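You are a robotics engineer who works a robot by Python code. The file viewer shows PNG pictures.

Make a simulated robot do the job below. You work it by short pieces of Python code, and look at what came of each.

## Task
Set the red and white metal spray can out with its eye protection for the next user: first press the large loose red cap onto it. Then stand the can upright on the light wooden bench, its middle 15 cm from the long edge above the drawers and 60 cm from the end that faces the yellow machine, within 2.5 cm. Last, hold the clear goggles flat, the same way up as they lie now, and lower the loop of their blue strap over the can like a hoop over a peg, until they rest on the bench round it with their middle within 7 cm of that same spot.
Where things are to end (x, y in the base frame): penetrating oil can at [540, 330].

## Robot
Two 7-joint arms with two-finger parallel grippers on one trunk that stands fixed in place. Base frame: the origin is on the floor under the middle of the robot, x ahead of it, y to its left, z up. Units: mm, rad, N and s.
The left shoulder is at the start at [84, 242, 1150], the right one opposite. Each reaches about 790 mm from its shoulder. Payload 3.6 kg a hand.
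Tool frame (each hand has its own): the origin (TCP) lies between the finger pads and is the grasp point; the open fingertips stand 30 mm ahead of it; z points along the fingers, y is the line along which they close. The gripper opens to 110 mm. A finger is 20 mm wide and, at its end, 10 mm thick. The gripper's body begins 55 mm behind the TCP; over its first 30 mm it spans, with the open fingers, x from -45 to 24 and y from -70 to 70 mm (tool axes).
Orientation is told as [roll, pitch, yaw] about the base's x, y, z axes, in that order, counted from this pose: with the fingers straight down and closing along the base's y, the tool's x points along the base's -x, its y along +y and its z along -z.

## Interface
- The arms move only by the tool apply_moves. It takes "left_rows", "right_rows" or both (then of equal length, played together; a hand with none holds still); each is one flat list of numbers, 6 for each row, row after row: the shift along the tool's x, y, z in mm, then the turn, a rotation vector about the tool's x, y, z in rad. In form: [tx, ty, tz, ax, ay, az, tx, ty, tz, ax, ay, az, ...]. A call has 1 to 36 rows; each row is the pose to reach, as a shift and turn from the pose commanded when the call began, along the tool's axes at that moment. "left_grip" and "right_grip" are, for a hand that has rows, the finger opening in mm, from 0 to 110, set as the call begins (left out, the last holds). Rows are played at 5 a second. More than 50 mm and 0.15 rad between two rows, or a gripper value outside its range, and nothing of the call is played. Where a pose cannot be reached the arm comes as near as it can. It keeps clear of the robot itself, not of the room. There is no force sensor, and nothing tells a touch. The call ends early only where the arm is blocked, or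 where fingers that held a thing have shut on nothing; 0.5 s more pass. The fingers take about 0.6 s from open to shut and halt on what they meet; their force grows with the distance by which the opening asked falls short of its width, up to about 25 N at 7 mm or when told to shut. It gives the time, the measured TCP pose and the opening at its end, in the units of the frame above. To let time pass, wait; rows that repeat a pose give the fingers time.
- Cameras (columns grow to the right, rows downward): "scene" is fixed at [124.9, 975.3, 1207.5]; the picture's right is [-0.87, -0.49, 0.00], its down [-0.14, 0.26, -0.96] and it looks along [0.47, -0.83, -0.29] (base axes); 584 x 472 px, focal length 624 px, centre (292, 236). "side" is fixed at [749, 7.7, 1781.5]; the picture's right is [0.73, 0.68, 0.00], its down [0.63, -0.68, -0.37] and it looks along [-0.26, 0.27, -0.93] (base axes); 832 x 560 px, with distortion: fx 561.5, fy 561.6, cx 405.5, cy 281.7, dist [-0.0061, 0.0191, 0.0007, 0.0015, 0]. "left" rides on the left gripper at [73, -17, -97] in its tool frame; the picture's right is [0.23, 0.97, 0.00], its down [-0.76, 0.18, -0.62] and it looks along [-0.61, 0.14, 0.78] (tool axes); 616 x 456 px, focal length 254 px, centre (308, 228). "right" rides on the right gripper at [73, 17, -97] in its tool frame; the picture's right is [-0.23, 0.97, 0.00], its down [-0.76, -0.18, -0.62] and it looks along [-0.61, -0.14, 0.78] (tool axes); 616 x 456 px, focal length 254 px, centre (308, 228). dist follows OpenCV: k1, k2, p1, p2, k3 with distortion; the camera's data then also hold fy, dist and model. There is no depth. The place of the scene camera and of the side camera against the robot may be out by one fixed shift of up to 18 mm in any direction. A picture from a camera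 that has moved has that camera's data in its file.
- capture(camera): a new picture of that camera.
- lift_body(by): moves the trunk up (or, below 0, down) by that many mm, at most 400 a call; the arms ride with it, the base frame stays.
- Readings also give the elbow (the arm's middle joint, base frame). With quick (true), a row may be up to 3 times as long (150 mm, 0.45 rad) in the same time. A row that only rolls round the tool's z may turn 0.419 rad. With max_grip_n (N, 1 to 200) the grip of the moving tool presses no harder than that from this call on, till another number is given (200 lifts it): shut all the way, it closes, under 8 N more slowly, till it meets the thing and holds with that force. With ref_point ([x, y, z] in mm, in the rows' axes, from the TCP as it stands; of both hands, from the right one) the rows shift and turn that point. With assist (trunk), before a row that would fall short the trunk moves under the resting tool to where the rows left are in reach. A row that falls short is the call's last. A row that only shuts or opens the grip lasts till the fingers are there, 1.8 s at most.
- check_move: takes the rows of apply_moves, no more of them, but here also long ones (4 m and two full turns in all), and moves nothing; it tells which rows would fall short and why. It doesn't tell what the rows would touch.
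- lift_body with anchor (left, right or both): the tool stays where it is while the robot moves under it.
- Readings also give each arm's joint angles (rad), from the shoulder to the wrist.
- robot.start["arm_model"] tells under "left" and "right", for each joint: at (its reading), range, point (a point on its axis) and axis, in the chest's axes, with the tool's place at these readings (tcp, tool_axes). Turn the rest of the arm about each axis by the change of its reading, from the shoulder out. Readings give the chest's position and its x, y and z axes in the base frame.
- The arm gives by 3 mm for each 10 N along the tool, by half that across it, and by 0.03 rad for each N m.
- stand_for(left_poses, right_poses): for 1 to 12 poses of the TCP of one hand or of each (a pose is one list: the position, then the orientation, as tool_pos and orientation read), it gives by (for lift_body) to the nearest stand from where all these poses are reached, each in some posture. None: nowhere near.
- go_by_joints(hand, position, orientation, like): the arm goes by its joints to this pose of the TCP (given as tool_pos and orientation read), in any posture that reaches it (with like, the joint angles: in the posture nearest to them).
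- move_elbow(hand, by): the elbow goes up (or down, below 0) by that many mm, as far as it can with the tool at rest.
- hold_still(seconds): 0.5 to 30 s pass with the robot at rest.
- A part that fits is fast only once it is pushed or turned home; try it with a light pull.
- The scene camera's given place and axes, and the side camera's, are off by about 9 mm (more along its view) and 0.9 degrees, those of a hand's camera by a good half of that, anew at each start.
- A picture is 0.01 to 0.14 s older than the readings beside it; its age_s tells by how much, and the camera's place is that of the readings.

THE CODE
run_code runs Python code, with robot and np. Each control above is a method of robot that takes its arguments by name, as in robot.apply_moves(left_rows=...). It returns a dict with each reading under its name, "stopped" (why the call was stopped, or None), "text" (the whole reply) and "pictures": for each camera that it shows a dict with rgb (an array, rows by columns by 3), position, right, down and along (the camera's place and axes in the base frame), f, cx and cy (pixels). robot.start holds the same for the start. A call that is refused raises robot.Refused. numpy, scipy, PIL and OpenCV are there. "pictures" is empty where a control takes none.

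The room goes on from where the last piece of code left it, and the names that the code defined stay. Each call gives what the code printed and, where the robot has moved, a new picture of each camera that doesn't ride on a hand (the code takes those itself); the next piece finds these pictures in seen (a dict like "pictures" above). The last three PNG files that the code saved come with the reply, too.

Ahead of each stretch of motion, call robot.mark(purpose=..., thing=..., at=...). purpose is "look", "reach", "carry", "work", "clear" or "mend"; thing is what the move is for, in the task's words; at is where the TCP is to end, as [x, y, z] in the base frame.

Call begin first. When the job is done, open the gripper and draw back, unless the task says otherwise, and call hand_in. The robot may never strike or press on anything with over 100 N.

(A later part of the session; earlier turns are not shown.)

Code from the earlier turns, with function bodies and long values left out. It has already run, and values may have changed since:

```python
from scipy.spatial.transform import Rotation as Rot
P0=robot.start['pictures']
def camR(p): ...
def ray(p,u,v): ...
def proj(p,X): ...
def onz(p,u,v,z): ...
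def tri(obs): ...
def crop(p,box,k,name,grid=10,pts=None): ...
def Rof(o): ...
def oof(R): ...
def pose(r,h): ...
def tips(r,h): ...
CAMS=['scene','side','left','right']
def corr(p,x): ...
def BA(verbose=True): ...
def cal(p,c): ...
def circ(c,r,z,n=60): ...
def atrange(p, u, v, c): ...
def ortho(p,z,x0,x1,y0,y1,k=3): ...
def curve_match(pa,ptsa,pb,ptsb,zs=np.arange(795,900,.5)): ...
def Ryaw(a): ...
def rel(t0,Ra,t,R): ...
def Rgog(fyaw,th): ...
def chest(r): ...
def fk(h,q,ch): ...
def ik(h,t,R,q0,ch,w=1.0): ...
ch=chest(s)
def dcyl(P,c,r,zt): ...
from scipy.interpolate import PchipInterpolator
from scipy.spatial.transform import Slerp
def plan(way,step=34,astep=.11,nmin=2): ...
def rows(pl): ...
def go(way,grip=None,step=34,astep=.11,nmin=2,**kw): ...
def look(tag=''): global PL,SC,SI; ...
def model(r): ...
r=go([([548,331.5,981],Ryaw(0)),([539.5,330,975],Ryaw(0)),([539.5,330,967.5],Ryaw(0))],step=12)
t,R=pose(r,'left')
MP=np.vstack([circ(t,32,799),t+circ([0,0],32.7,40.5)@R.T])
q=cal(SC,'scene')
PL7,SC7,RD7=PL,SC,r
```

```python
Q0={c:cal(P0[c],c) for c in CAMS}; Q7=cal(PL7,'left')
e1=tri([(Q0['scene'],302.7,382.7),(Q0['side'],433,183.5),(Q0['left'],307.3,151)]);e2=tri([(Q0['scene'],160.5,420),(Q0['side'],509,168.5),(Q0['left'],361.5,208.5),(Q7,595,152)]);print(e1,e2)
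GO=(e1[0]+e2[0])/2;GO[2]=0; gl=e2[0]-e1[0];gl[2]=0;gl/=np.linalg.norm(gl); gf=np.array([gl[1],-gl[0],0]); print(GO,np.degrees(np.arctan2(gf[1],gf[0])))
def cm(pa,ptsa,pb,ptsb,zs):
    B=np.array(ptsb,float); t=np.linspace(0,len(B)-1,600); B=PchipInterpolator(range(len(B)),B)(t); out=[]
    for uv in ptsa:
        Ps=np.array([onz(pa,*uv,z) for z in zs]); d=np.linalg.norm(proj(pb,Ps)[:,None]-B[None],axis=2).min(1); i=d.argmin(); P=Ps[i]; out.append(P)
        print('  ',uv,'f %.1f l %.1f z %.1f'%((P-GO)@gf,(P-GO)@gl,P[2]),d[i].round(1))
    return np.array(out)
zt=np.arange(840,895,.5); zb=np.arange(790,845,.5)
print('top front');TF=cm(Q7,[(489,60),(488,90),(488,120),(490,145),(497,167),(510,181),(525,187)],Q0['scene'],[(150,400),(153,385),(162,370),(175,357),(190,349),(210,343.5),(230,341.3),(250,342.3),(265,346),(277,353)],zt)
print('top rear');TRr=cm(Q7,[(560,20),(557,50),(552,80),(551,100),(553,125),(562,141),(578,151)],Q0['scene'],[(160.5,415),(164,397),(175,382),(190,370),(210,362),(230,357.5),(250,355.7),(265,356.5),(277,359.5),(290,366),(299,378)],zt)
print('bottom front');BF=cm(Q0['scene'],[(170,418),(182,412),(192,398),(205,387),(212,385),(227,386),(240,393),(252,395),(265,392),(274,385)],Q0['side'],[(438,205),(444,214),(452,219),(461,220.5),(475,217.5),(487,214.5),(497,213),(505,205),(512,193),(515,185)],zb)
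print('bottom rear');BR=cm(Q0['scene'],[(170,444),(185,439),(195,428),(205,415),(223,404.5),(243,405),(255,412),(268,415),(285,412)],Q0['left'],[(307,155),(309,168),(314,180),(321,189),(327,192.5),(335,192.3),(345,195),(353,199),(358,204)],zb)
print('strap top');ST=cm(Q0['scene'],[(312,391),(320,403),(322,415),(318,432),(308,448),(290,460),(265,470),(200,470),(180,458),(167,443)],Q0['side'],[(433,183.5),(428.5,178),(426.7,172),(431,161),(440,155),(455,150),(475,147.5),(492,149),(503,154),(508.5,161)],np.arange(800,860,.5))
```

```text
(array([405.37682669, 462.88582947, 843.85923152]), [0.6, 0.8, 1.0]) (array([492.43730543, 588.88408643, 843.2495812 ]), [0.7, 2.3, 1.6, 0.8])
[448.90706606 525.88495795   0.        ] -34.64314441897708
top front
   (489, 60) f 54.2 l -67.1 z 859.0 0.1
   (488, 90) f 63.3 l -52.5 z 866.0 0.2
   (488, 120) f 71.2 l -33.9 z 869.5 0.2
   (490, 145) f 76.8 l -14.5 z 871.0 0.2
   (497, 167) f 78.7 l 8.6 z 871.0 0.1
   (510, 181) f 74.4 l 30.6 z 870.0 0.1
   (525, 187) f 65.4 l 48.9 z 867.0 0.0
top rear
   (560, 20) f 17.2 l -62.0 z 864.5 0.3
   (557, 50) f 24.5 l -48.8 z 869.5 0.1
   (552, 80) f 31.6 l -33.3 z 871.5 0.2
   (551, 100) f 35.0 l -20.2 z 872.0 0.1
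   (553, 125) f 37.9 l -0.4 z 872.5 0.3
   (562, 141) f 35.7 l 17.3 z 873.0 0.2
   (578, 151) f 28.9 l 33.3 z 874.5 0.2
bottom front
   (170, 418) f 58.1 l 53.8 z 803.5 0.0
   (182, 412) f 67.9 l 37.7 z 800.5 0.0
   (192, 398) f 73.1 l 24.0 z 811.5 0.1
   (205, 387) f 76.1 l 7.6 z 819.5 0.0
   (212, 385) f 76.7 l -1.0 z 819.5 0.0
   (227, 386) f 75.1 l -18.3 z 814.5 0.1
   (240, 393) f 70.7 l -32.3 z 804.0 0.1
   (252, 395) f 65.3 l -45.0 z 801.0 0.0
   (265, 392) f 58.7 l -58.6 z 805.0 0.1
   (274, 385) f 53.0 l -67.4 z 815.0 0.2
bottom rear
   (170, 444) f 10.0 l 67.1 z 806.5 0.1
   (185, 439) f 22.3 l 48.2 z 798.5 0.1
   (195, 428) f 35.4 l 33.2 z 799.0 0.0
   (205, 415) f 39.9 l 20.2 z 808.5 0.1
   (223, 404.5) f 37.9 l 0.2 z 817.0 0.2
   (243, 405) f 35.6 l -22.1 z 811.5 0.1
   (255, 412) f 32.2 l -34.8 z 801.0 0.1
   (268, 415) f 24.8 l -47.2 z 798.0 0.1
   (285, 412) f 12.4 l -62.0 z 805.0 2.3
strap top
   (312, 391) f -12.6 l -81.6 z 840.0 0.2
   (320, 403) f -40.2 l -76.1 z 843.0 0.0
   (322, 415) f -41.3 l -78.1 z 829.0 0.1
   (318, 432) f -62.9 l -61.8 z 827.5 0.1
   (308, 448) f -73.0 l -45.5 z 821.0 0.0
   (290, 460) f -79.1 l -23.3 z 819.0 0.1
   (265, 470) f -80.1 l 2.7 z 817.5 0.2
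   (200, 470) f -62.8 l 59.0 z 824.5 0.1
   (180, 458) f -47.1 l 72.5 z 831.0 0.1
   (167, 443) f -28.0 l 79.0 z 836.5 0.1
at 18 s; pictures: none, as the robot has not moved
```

```python
def hand_pts(w):
    a=[[x,sy*y,z] for x in(-10,0,10) for sy in(-1,1) for z in np.arange(30,-56,-5) for y in(w/2,w/2+(10 if z>8 else 15))]
    hw=max(58,w/2+15)
    a+=[[x,y,z] for x in(-25,0,25) for y in np.linspace(-hw,hw,13) for z in(-55,-70,-85,-100)]
    a+=[[-45,y,z] for y in(-20,0,20) for z in(-60,-80,-100)]
    a+=[[x,-17+y,z] for x in(65,85,105) for y in(-25,0,25) for z in(-80,-100,-120)]
    a+=[[48*np.cos(b),48*np.sin(b),z] for b in np.arange(0,6.28,.5) for z in(-120,-150,-190,-220)]
    return np.array(a,float)
can2=np.array([538.7,330.5])
fy=np.arctan2(gf[1],gf[0]); TH=np.radians(55); Rg=Rgog(fy,TH)
G=GO+57.5*gf+[0,0,869.5]; Tg=G-10*Rg[:,2]; print(G,Tg)
sl=Slerp([0,1],Rot.from_matrix([Ryaw(0),Rg]))
W1=[([539.5,330,1018],Ryaw(0))]
W2=[([520,395,1035],sl(.3).as_matrix()),(Tg+[-8,0,115],sl(.85).as_matrix()),(Tg+[0,0,55],Rg)]
pl=plan(W1+W2+[(Tg,Rg)])
print(len(pl),[round(dcyl(t+hand_pts(84)@R.T,can2,33,972)) for t,R in pl])
for dy in(0,-15,-25):
    f2=fy+np.radians(dy); Rd=Rgog(f2,TH); ff=np.array([np.cos(f2),np.sin(f2),0]); ll=np.array([-ff[1],ff[0],0])
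    Gd=np.r_[can2,869.5]+(57.5+23)*ff-8*ll; Td=Gd-10*Rd[:,2]
    W=W1+W2+[(Tg,Rg),(Tg+[0,0,195],Rg),(Td+[0,0,195],Rd),(Td+[0,0,100],Rd),(Td,Rd),(Td-80*Rd[:,2],Rd)]
    print(dy,Td.round(),robot.check_move(left_rows=rows(W))['text'],[round(dcyl(Td+[0,0,h]+hand_pts(w)@Rd.T,can2,32.7,972),1) for h,w in((0,42),(50,42),(0,51))])
    q=np.array(RD7['left_joint angles'])
    for t,Rr in W[4:]:
        q,e=ik('left',np.array(t),Rr,q,ch,.5); p=fk('left',q,ch)[2]; print('   ',np.round(t),q.round(2),round(e,1),p[3].round(),p[5].round())
```

```text
[496.21280722 493.19831154 869.5       ] [491.55622753 486.4590777  875.23576436]
20 [9, 9, 10, 20, 23, 25, 27, 26, 28, 41, 56, 67, 75, 68, 54, 37, 37, 37, 37, 37]
0 [596. 271. 875.] every row is in reach [np.float64(12.3), np.float64(12.3), np.float64(7.8)]
    [492. 486. 875.] [ 1.34  1.25 -1.65  1.98  0.89 -1.83  2.56] 0.0 [ 198.  529. 1097.] [403. 358. 984.]
    [ 492.  486. 1070.] [ 1.61  1.35 -1.31  2.14  1.44 -2.24  2.38] 0.0 [ 181.  540. 1143.] [ 403.  358. 1179.]
    [ 596.  271. 1070.] [ 1.94  0.58 -1.73  1.72  1.85 -2.52  2.95] 0.0 [ 357.  390. 1197.] [ 507.  143. 1179.]
    [596. 271. 975.] [ 1.81  0.56 -1.86  1.7   1.62 -2.3   2.95] 0.0 [ 364.  383. 1159.] [ 507.  143. 1084.]
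    [596. 271. 875.] [ 1.64  0.49 -1.94  1.58  1.38 -2.11  2.94] 0.0 [ 369.  366. 1106.] [507. 143. 984.]
    [558. 218. 921.] [ 2.16  0.12 -2.52  1.69  1.81 -1.64  2.95] 20.7 [ 380.  262. 1252.] [ 487.   93. 1043.]
-15 [578. 259. 875.] every row is in reach [np.float64(12.3), np.float64(12.3), np.float64(7.8)]
    [492. 486. 875.] [ 1.34  1.25 -1.65  1.98  0.89 -1.83  2.56] 0.0 [ 198.  529. 1097.] [403. 358. 984.]
    [ 492.  486. 1070.] [ 1.61  1.35 -1.31  2.14  1.44 -2.24  2.38] 0.0 [ 181.  540. 1143.] [ 403.  358. 1179.]
    [ 578.  259. 1070.] [ 1.81  0.7  -1.54  1.95  1.65 -2.45  2.71] 0.0 [ 341.  421. 1165.] [ 460.  158. 1179.]
    [578. 259. 975.] [ 1.66  0.69 -1.68  1.93  1.37 -2.26  2.72] 0.0 [ 342.  419. 1124.] [ 460.  158. 1084.]
    [578. 259. 875.] [ 1.51  0.64 -1.8   1.8   1.1  -2.06  2.73] 0.0 [ 343.  405. 1080.] [460. 158. 984.]
    [529. 216. 921.] [ 1.17  0.58 -1.3   2.02  1.36 -2.77  2.95] 0.0 [ 319.  389. 1004.] [ 410.  115. 1030.]
-25 [565. 253. 875.] left hand would fall short: row 7, 8, 9, 10 (row 7: the arm would meet the other arm; short by 3.0 mm and 0.0 rad; another posture of the arm reaches the last pose; with assist the robot looks for a place from which the rows are in reach) [np.float64(12.3), np.float64(12.3), np.float64(7.8)]
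    [492. 486. 875.] [ 1.34  1.25 -1.65  1.98  0.89 -1.83  2.56] 0.0 [ 198.  529. 1097.] [403. 358. 984.]
    [ 492.  486. 1070.] [ 1.61  1.35 -1.31  2.14  1.44 -2.24  2.38] 0.0 [ 181.  540. 1143.] [ 403.  358. 1179.]
    [ 565.  253. 1070.] [ 1.93  0.78 -1.69  2.08  1.51 -2.16  2.51] 0.0 [ 322.  442. 1190.] [ 431.  174. 1179.]
    [565. 253. 975.] [ 1.81  0.76 -1.86  2.06  1.24 -2.01  2.59] 0.0 [ 330.  436. 1155.] [ 431.  174. 1084.]
    [565. 253. 875.] [ 1.62  0.69 -1.97  1.93  0.98 -1.88  2.66] 0.0 [ 339.  420. 1106.] [431. 174. 984.]
    [509. 220. 921.] [ 1.64  0.68 -1.88  2.18  1.28 -2.29  2.92] 0.0 [ 342.  417. 1111.] [ 375.  141. 1030.]
at 18 s; pictures: scene, side
```

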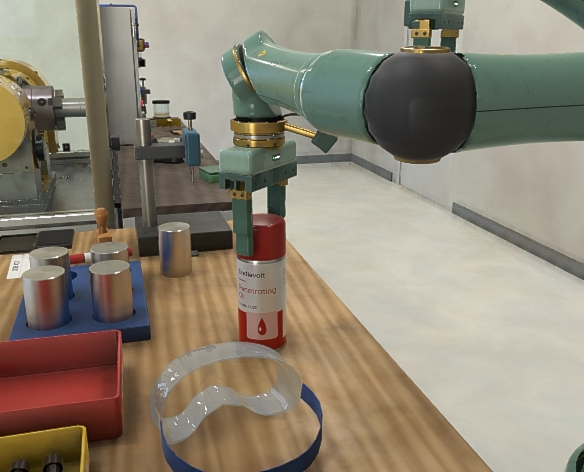

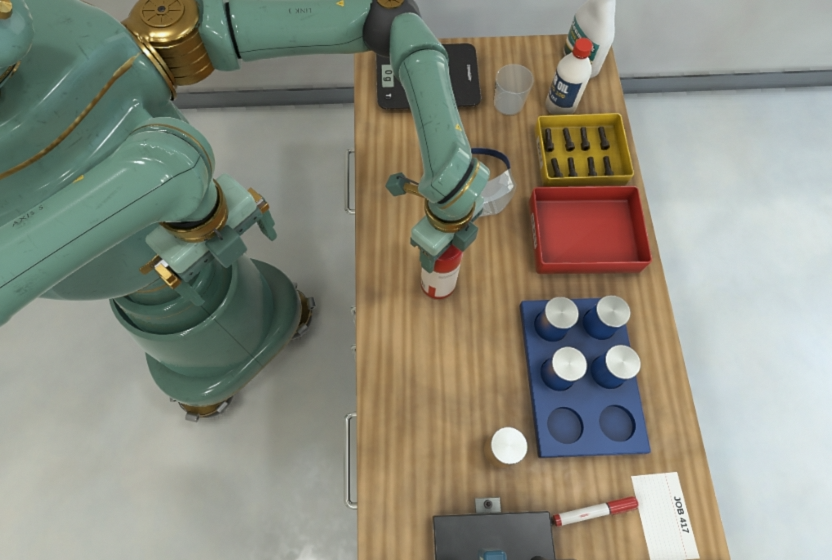

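```python
robot.mark(purpose='clear',thing='red and white metal spray can',at=[539.5,330,1018])
r=robot.apply_moves(left_rows=[0]*6,left_grip=84); print(r['left_gripper_width'],r['left_tool_pos'])
robot.mark(purpose='reach',thing='clear goggles',at=[float(v) for v in Tg])
r=go(W1+W2)
look(); PL8,SC8,SI8,RD8=PL,SC,SI,r
GM=np.vstack([TF,TRr,BF,BR,ST,[G]])
MP=np.vstack([GM,circ(can2,32,799),circ(can2,32,969)])
q=cal(PL,'left');crop(q,(0,0,616,330),2,'a.png',grid=20,pts=proj(q,GM))
q=cal(SC,'scene');crop(q,(130,190,400,472),4,'b.png',pts=proj(q,MP))
q=cal(SI,'side');crop(q,(350,110,540,320),5,'c.png',pts=proj(q,MP))
```

```text
84.1 [538.6, 330.0, 966.7]
18 rows; stopped: None cmd [491.6 486.5 930.2] at [492.3, 487.8, 930.6] [0.009, -0.955, 0.957] w 84.1 q [1.569, 1.307, -1.742, 2.068, 1.035, -1.899, 2.512] elbow [190.2, 537.4, 1126.0]
at 23 s; pictures: scene, side, a.png, b.png, c.png
```

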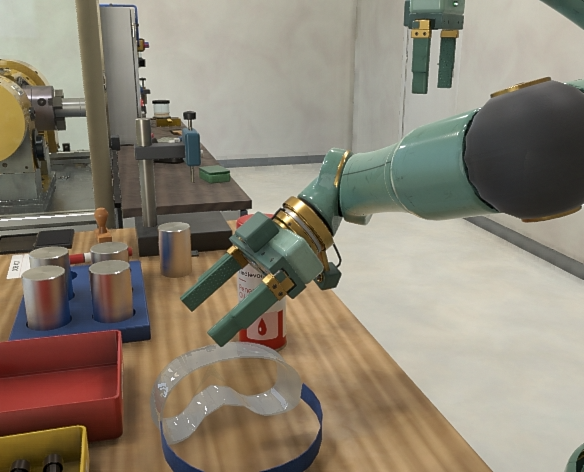

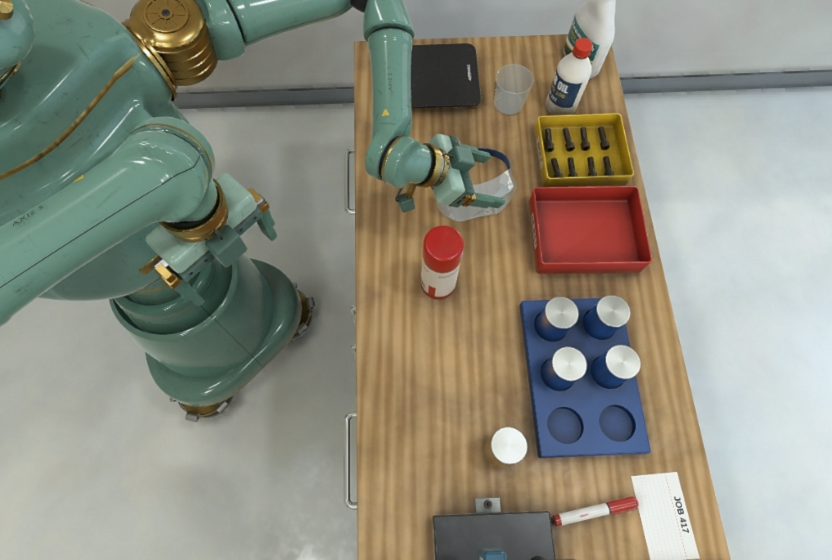

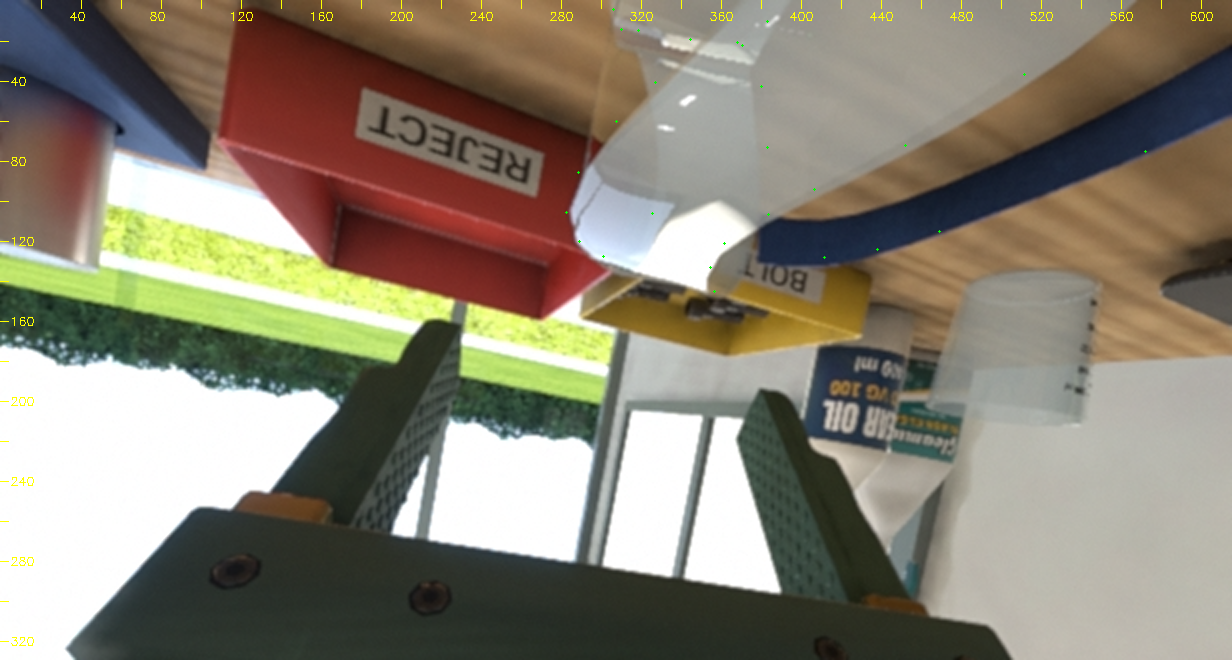

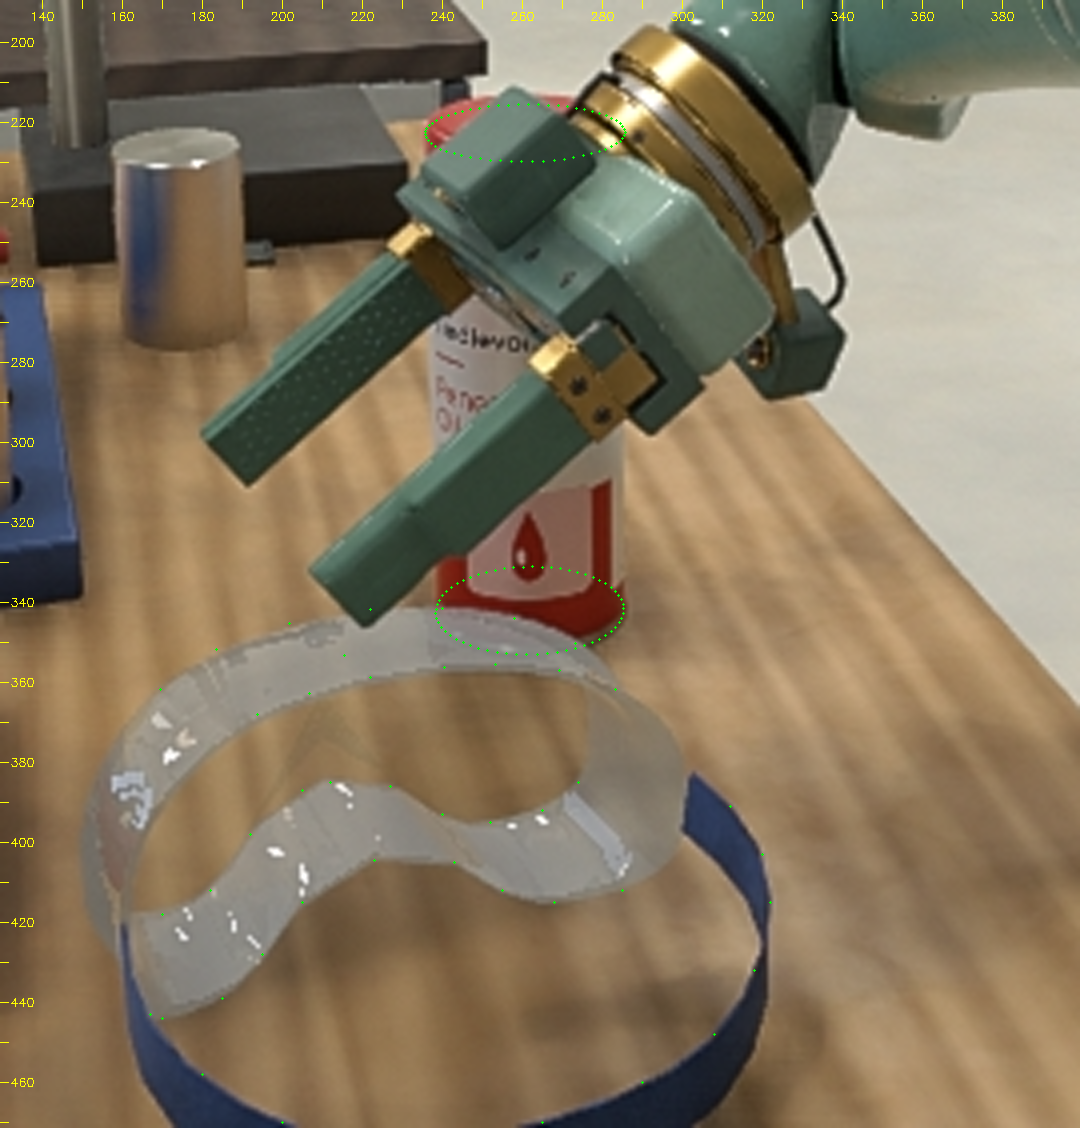

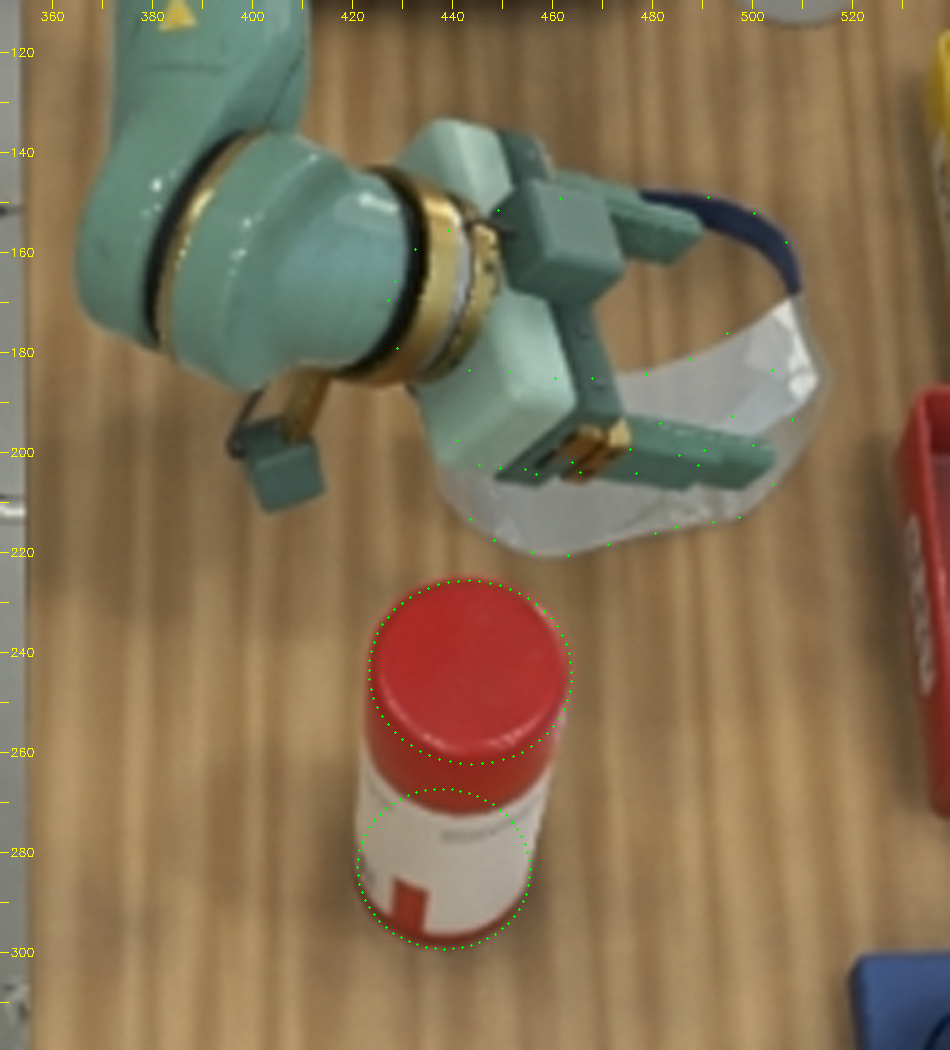

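```python
Tg2=Tg+[0,0,-1.5]-1.0*gf+0.5*gl
robot.mark(purpose='reach',thing='clear goggles',at=[float(v) for v in Tg2])
r=go([(Tg2,Rg)],grip=66,step=18)
if not r['stopped']:
    r=robot.apply_moves(left_rows=[0]*6,left_grip=0,max_grip_n=15); print(r['left_tool_pos'],r['left_orientation'],r['left_gripper_width'],r['stopped'])
look(); PL9,SC9,SI9,RD9=PL,SC,SI,r
q=cal(PL,'left');crop(q,(0,0,616,330),2,'a.png',grid=20,pts=proj(q,GM))
q=cal(SC,'scene');crop(q,(130,250,360,472),5,'b.png',pts=proj(q,GM))
q=cal(SI,'side');crop(q,(380,120,540,240),7,'c.png',pts=proj(q,GM))
```

```text
5 rows; stopped: None cmd [491.  487.4 873.7] at [491.0, 487.3, 872.9] [0.004, -0.961, 0.961] w 66.2 q [1.447, 1.246, -1.784, 1.981, 0.894, -1.808, 2.587] elbow [203.8, 529.3, 1106.2]
[491.0, 487.1, 873.4] [0.008, -0.958, 0.96] 48.2 None
at 25 s; pictures: scene, side, a.png, b.png, c.png
```

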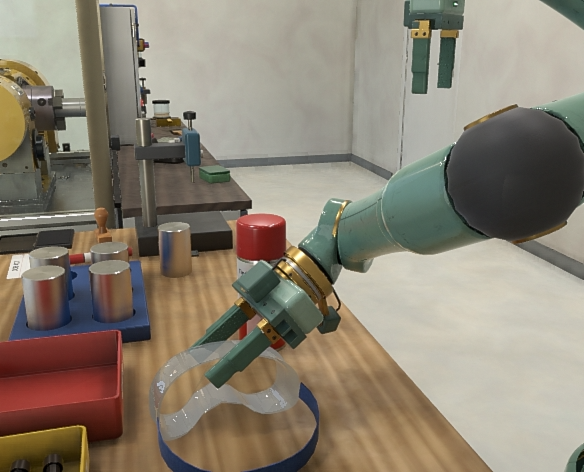

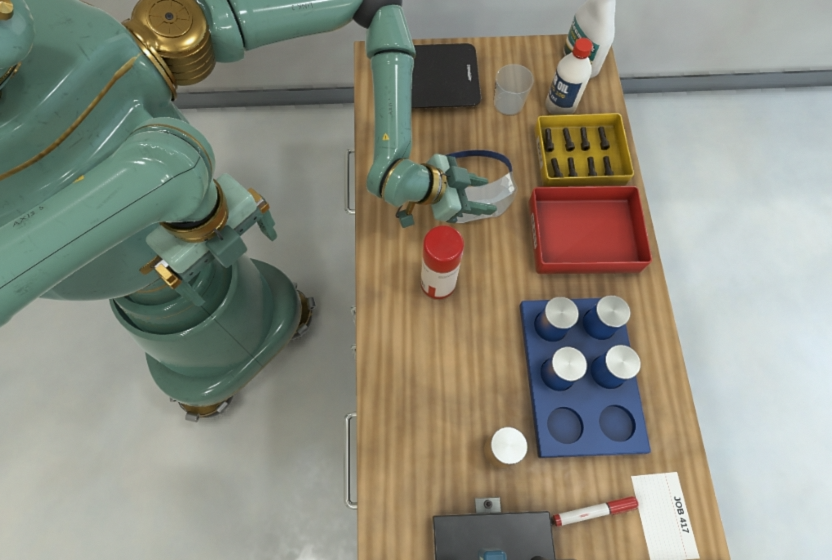

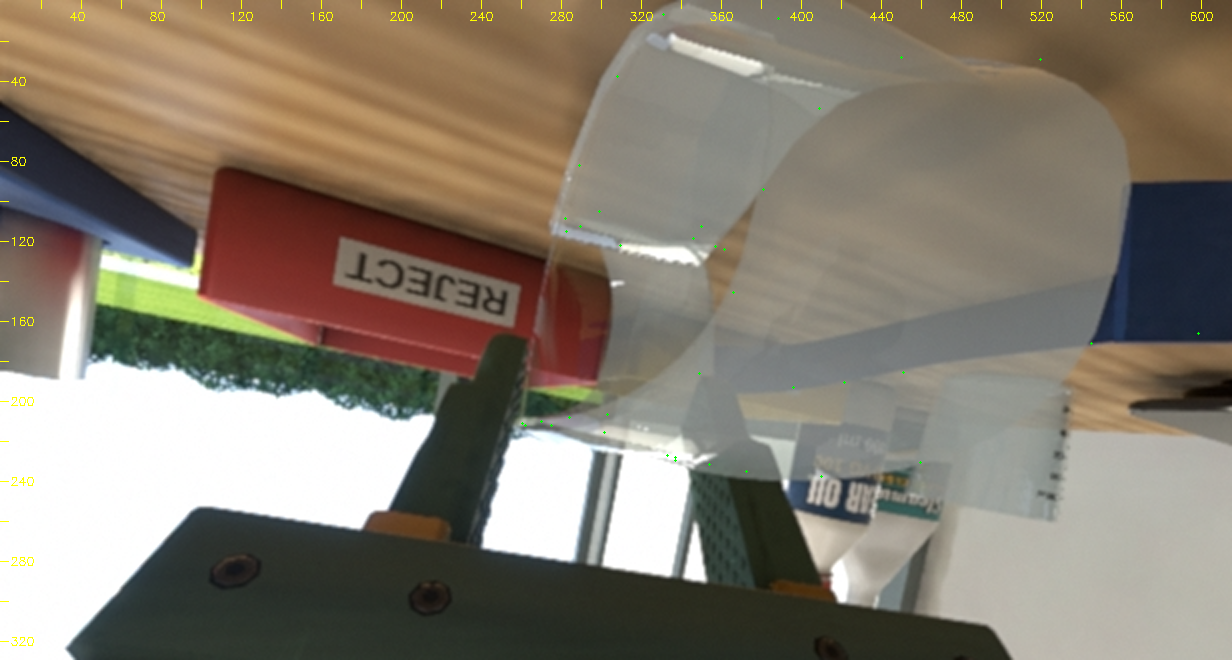

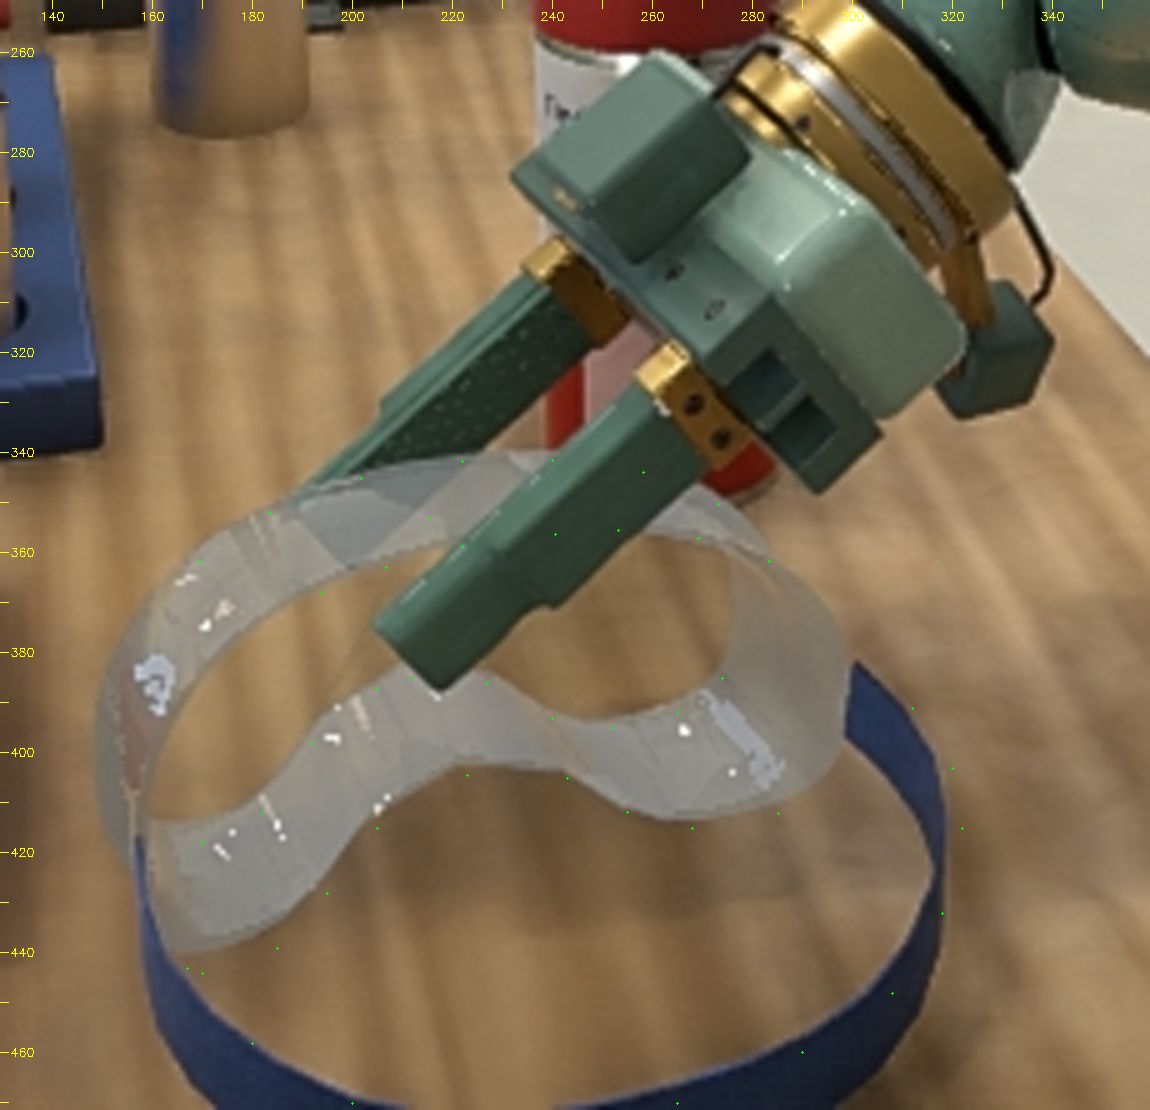

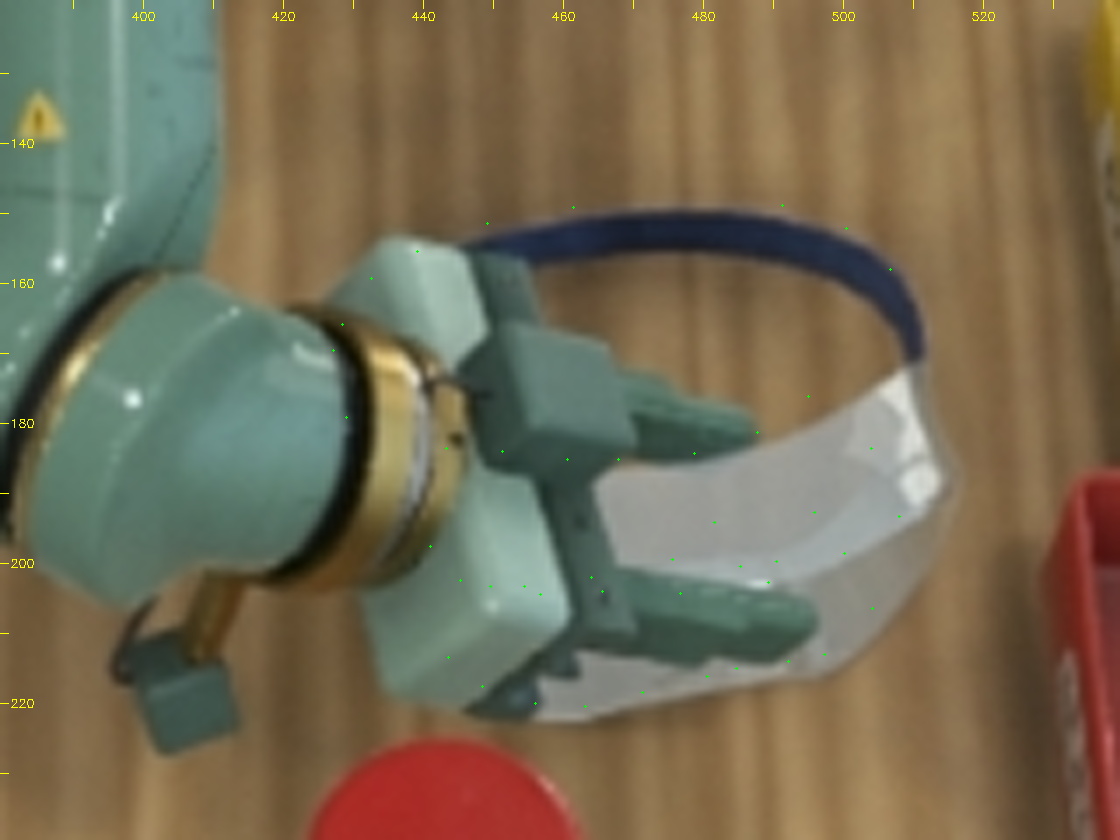

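```python
f2=fy+np.radians(-20); Rd=Rgog(f2,TH); ff=np.array([np.cos(f2),np.sin(f2),0]); ll=np.array([-ff[1],ff[0],0])
def Tdest(back,lat,h): return np.r_[can2,868+h]+back*ff-lat*ll-10*Rd[:,2]
robot.mark(purpose='carry',thing='clear goggles',at=[float(v) for v in Tdest(80,8,0)])
r=go([(Tg2+[0,0,60],Rg)],step=18)
t9,R9=pose(RD9,'left'); GT=(GM+3.5*gf-t9)@R9
def gm(r):
    t,R=pose(r,'left'); return t+GT@R.T
look()
q=cal(PL,'left');crop(q,(0,0,616,330),2,'a.png',grid=20,pts=proj(q,gm(r)))
q=cal(SC,'scene');crop(q,(130,200,360,472),5,'b.png',pts=proj(q,gm(r)))
tr,Rr_=pose(r,'right')
sl2=Slerp([0,1],Rot.from_matrix([Rg,Rd]))
WC=[(Tg2+[4,-12,150],Rg),(Tg2+[28,-80,197],sl2(.35).as_matrix()),(Tdest(85,8,195),Rd)]
pl=plan(WC,step=28); n=len(pl)
ss=np.clip((np.arange(n)+1)/(n*.75),0,1); ss=ss*ss*(3-2*ss)
RR=[float(v) for a in ss for v in rel(tr,Rr_,tr+a*np.array([-10,-130,0]),Rr_)]
ex=[(Tdest(82,8,100),Rd),(Tdest(80,8,0),Rd),(Tdest(80,8,0)-70*Rd[:,2],Rd)]
print(n,robot.check_move(left_rows=rows(pl+ex),right_rows=RR+RR[-6:]*3)['text'])
```

```text
5 rows; stopped: None cmd [491.  487.4 933.7] at [491.5, 489.1, 933.6] [0.008, -0.958, 0.96] w 48.4 q [1.59, 1.312, -1.756, 2.075, 1.042, -1.901, 2.512] elbow [189.9, 533.4, 1129.1]
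16 every row is in reach
at 26 s; pictures: scene, side, a.png, b.png
```

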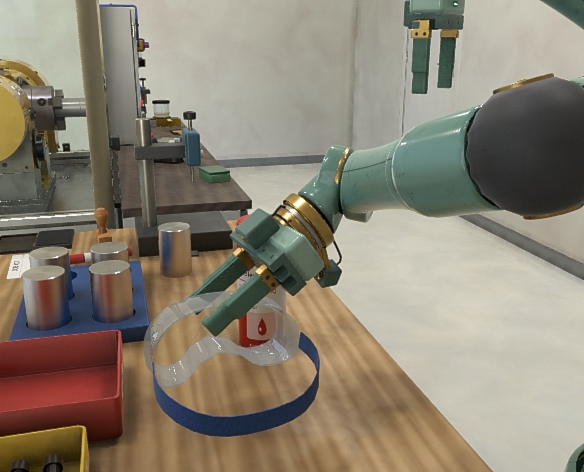

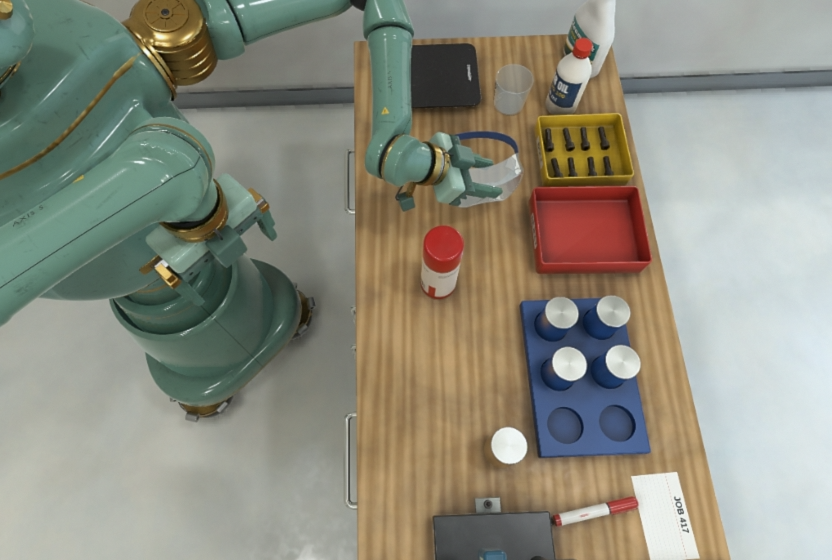

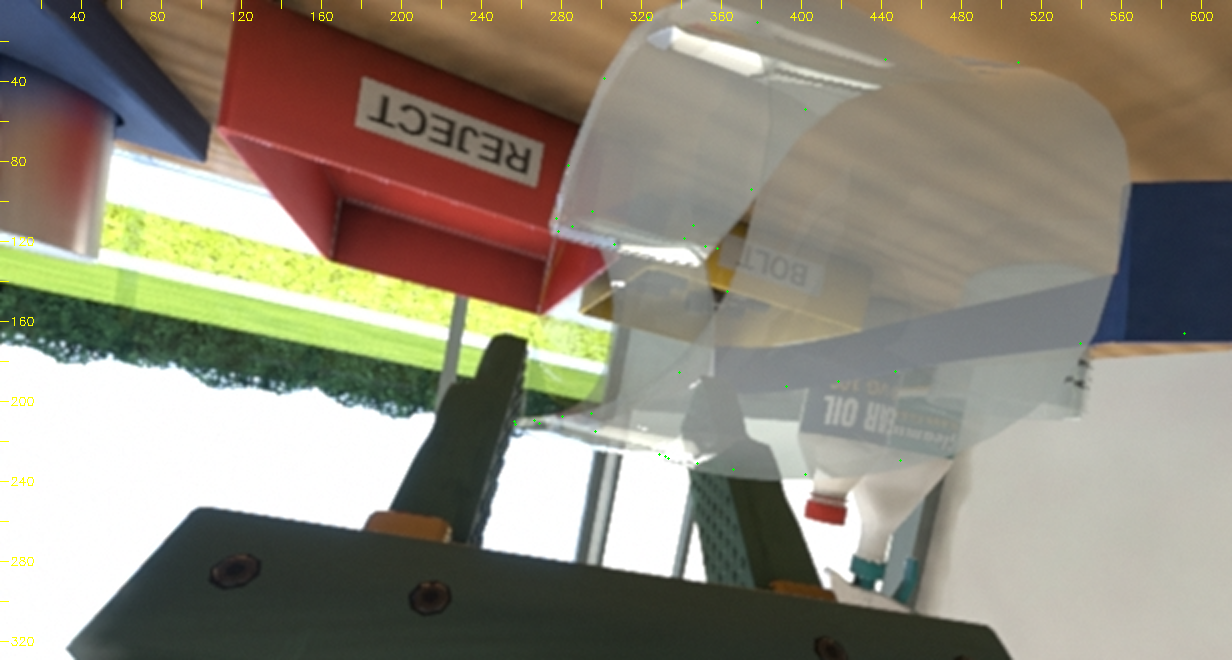

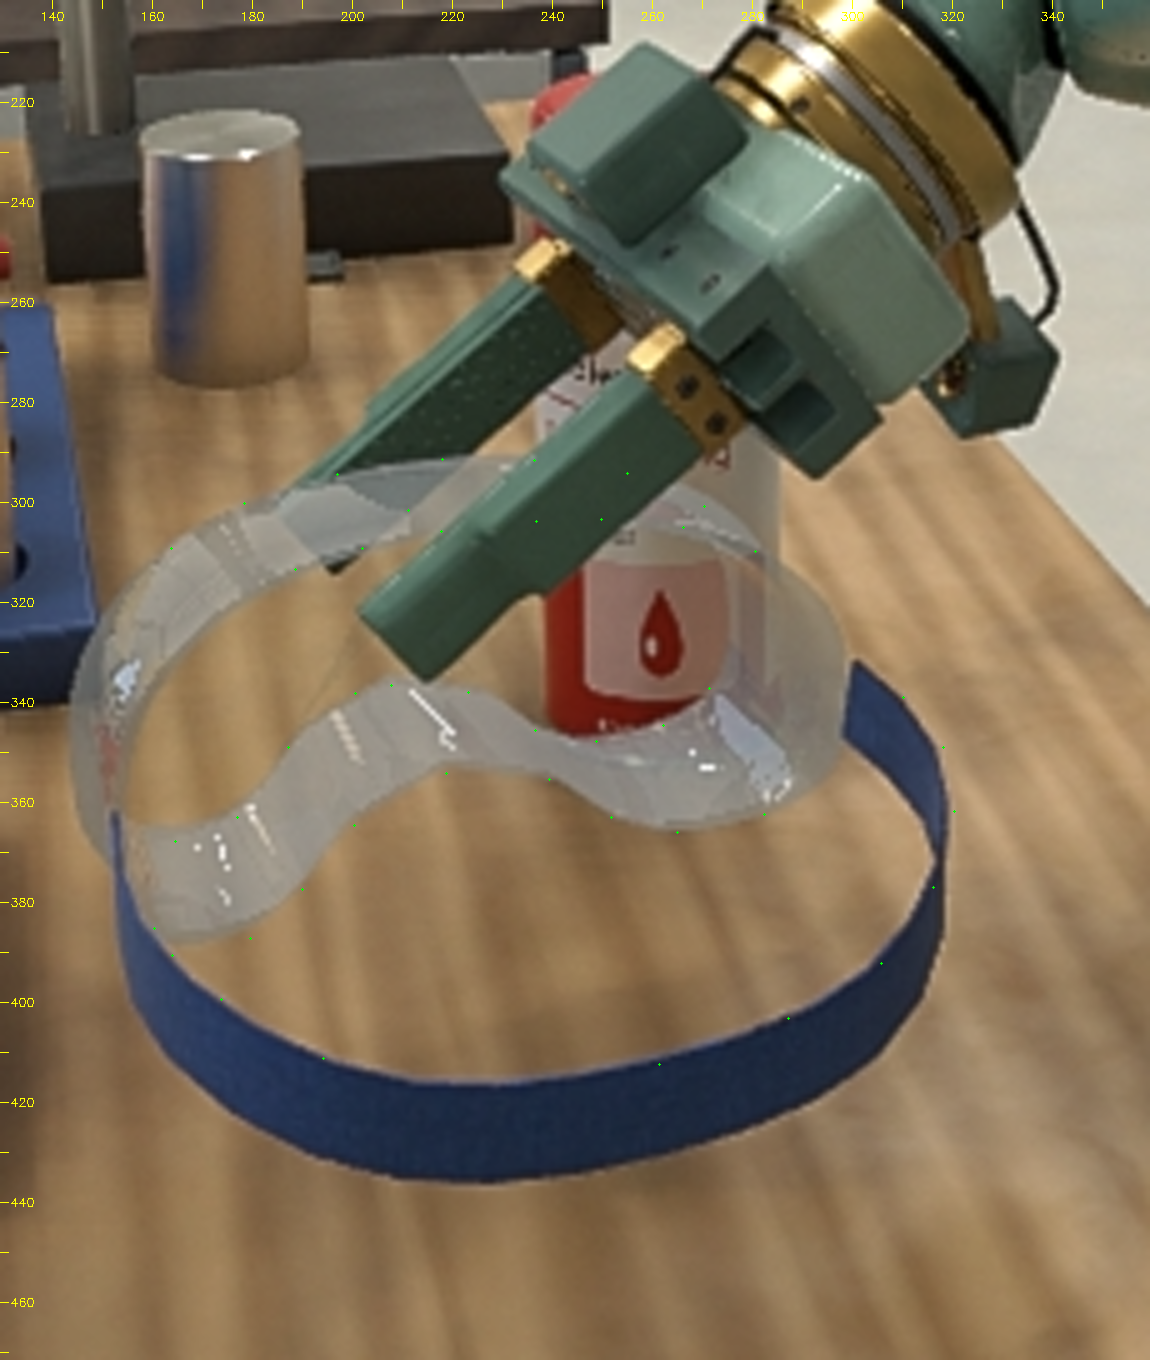

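```python
WC=[(Tg2+[2,-8,150],Rg),(Tg2+[22,-70,197],sl2(.3).as_matrix()),(Tdest(81,7,195),Rd)]
pl=plan(WC,step=28); n=len(pl)
GT2=np.vstack([GT,(ST+3.5*gf-[0,0,19]-t9)@R9])
cl=[(round(dcyl(t+hand_pts(48)@R.T,can2,33,972)),round(dcyl(t+GT2@R.T,can2,33,972))) for t,R in pl]; print(cl)
ss=np.clip((np.arange(n)+1)/(n*.75),0,1); ss=ss*ss*(3-2*ss)
RR=[float(v) for a in ss for v in rel(tr,Rr_,tr+a*np.array([-10,-130,0]),Rr_)]
if np.min(cl)>15:
    robot.mark(purpose='carry',thing='clear goggles',at=[float(v) for v in Tdest(81,7,195)])
    r=go(WC,step=28,right_rows=RR)
    look()
    GP=gm(r); MP=np.vstack([GP,circ(can2,32.7,969),circ(can2,32.7,1015)])
    q=cal(PL,'left');crop(q,(0,0,616,330),2,'a.png',grid=20,pts=proj(q,MP))
    q=cal(SC,'scene');crop(q,(170,100,370,370),5,'b.png',pts=proj(q,MP))
    q=cal(SI,'side');crop(q,(360,170,530,330),7,'c.png',pts=proj(q,MP))
    print('gap',(np.linalg.norm(GP[:,:2]-can2,axis=1)-32.7).min())
```

```text
[(38, 99), (40, 98), (47, 97), (52, 96), (54, 92), (60, 80), (70, 59), (78, 41), (77, 28), (74, 26), (73, 26), (73, 24), (72, 25), (72, 32), (72, 32), (73, 29)]
16 rows; stopped: None cmd [ 573.2  255.6 1068.7] at [573.0, 254.2, 1068.2] [0.0, -0.958, 0.62] w 48.4 q [1.836, 0.742, -1.583, 2.016, 1.571, -2.332, 2.611] elbow [331.7, 431.7, 1172.3]
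gap 18.63967422123917
at 30 s; pictures: scene, side, a.png, b.png, c.png
```

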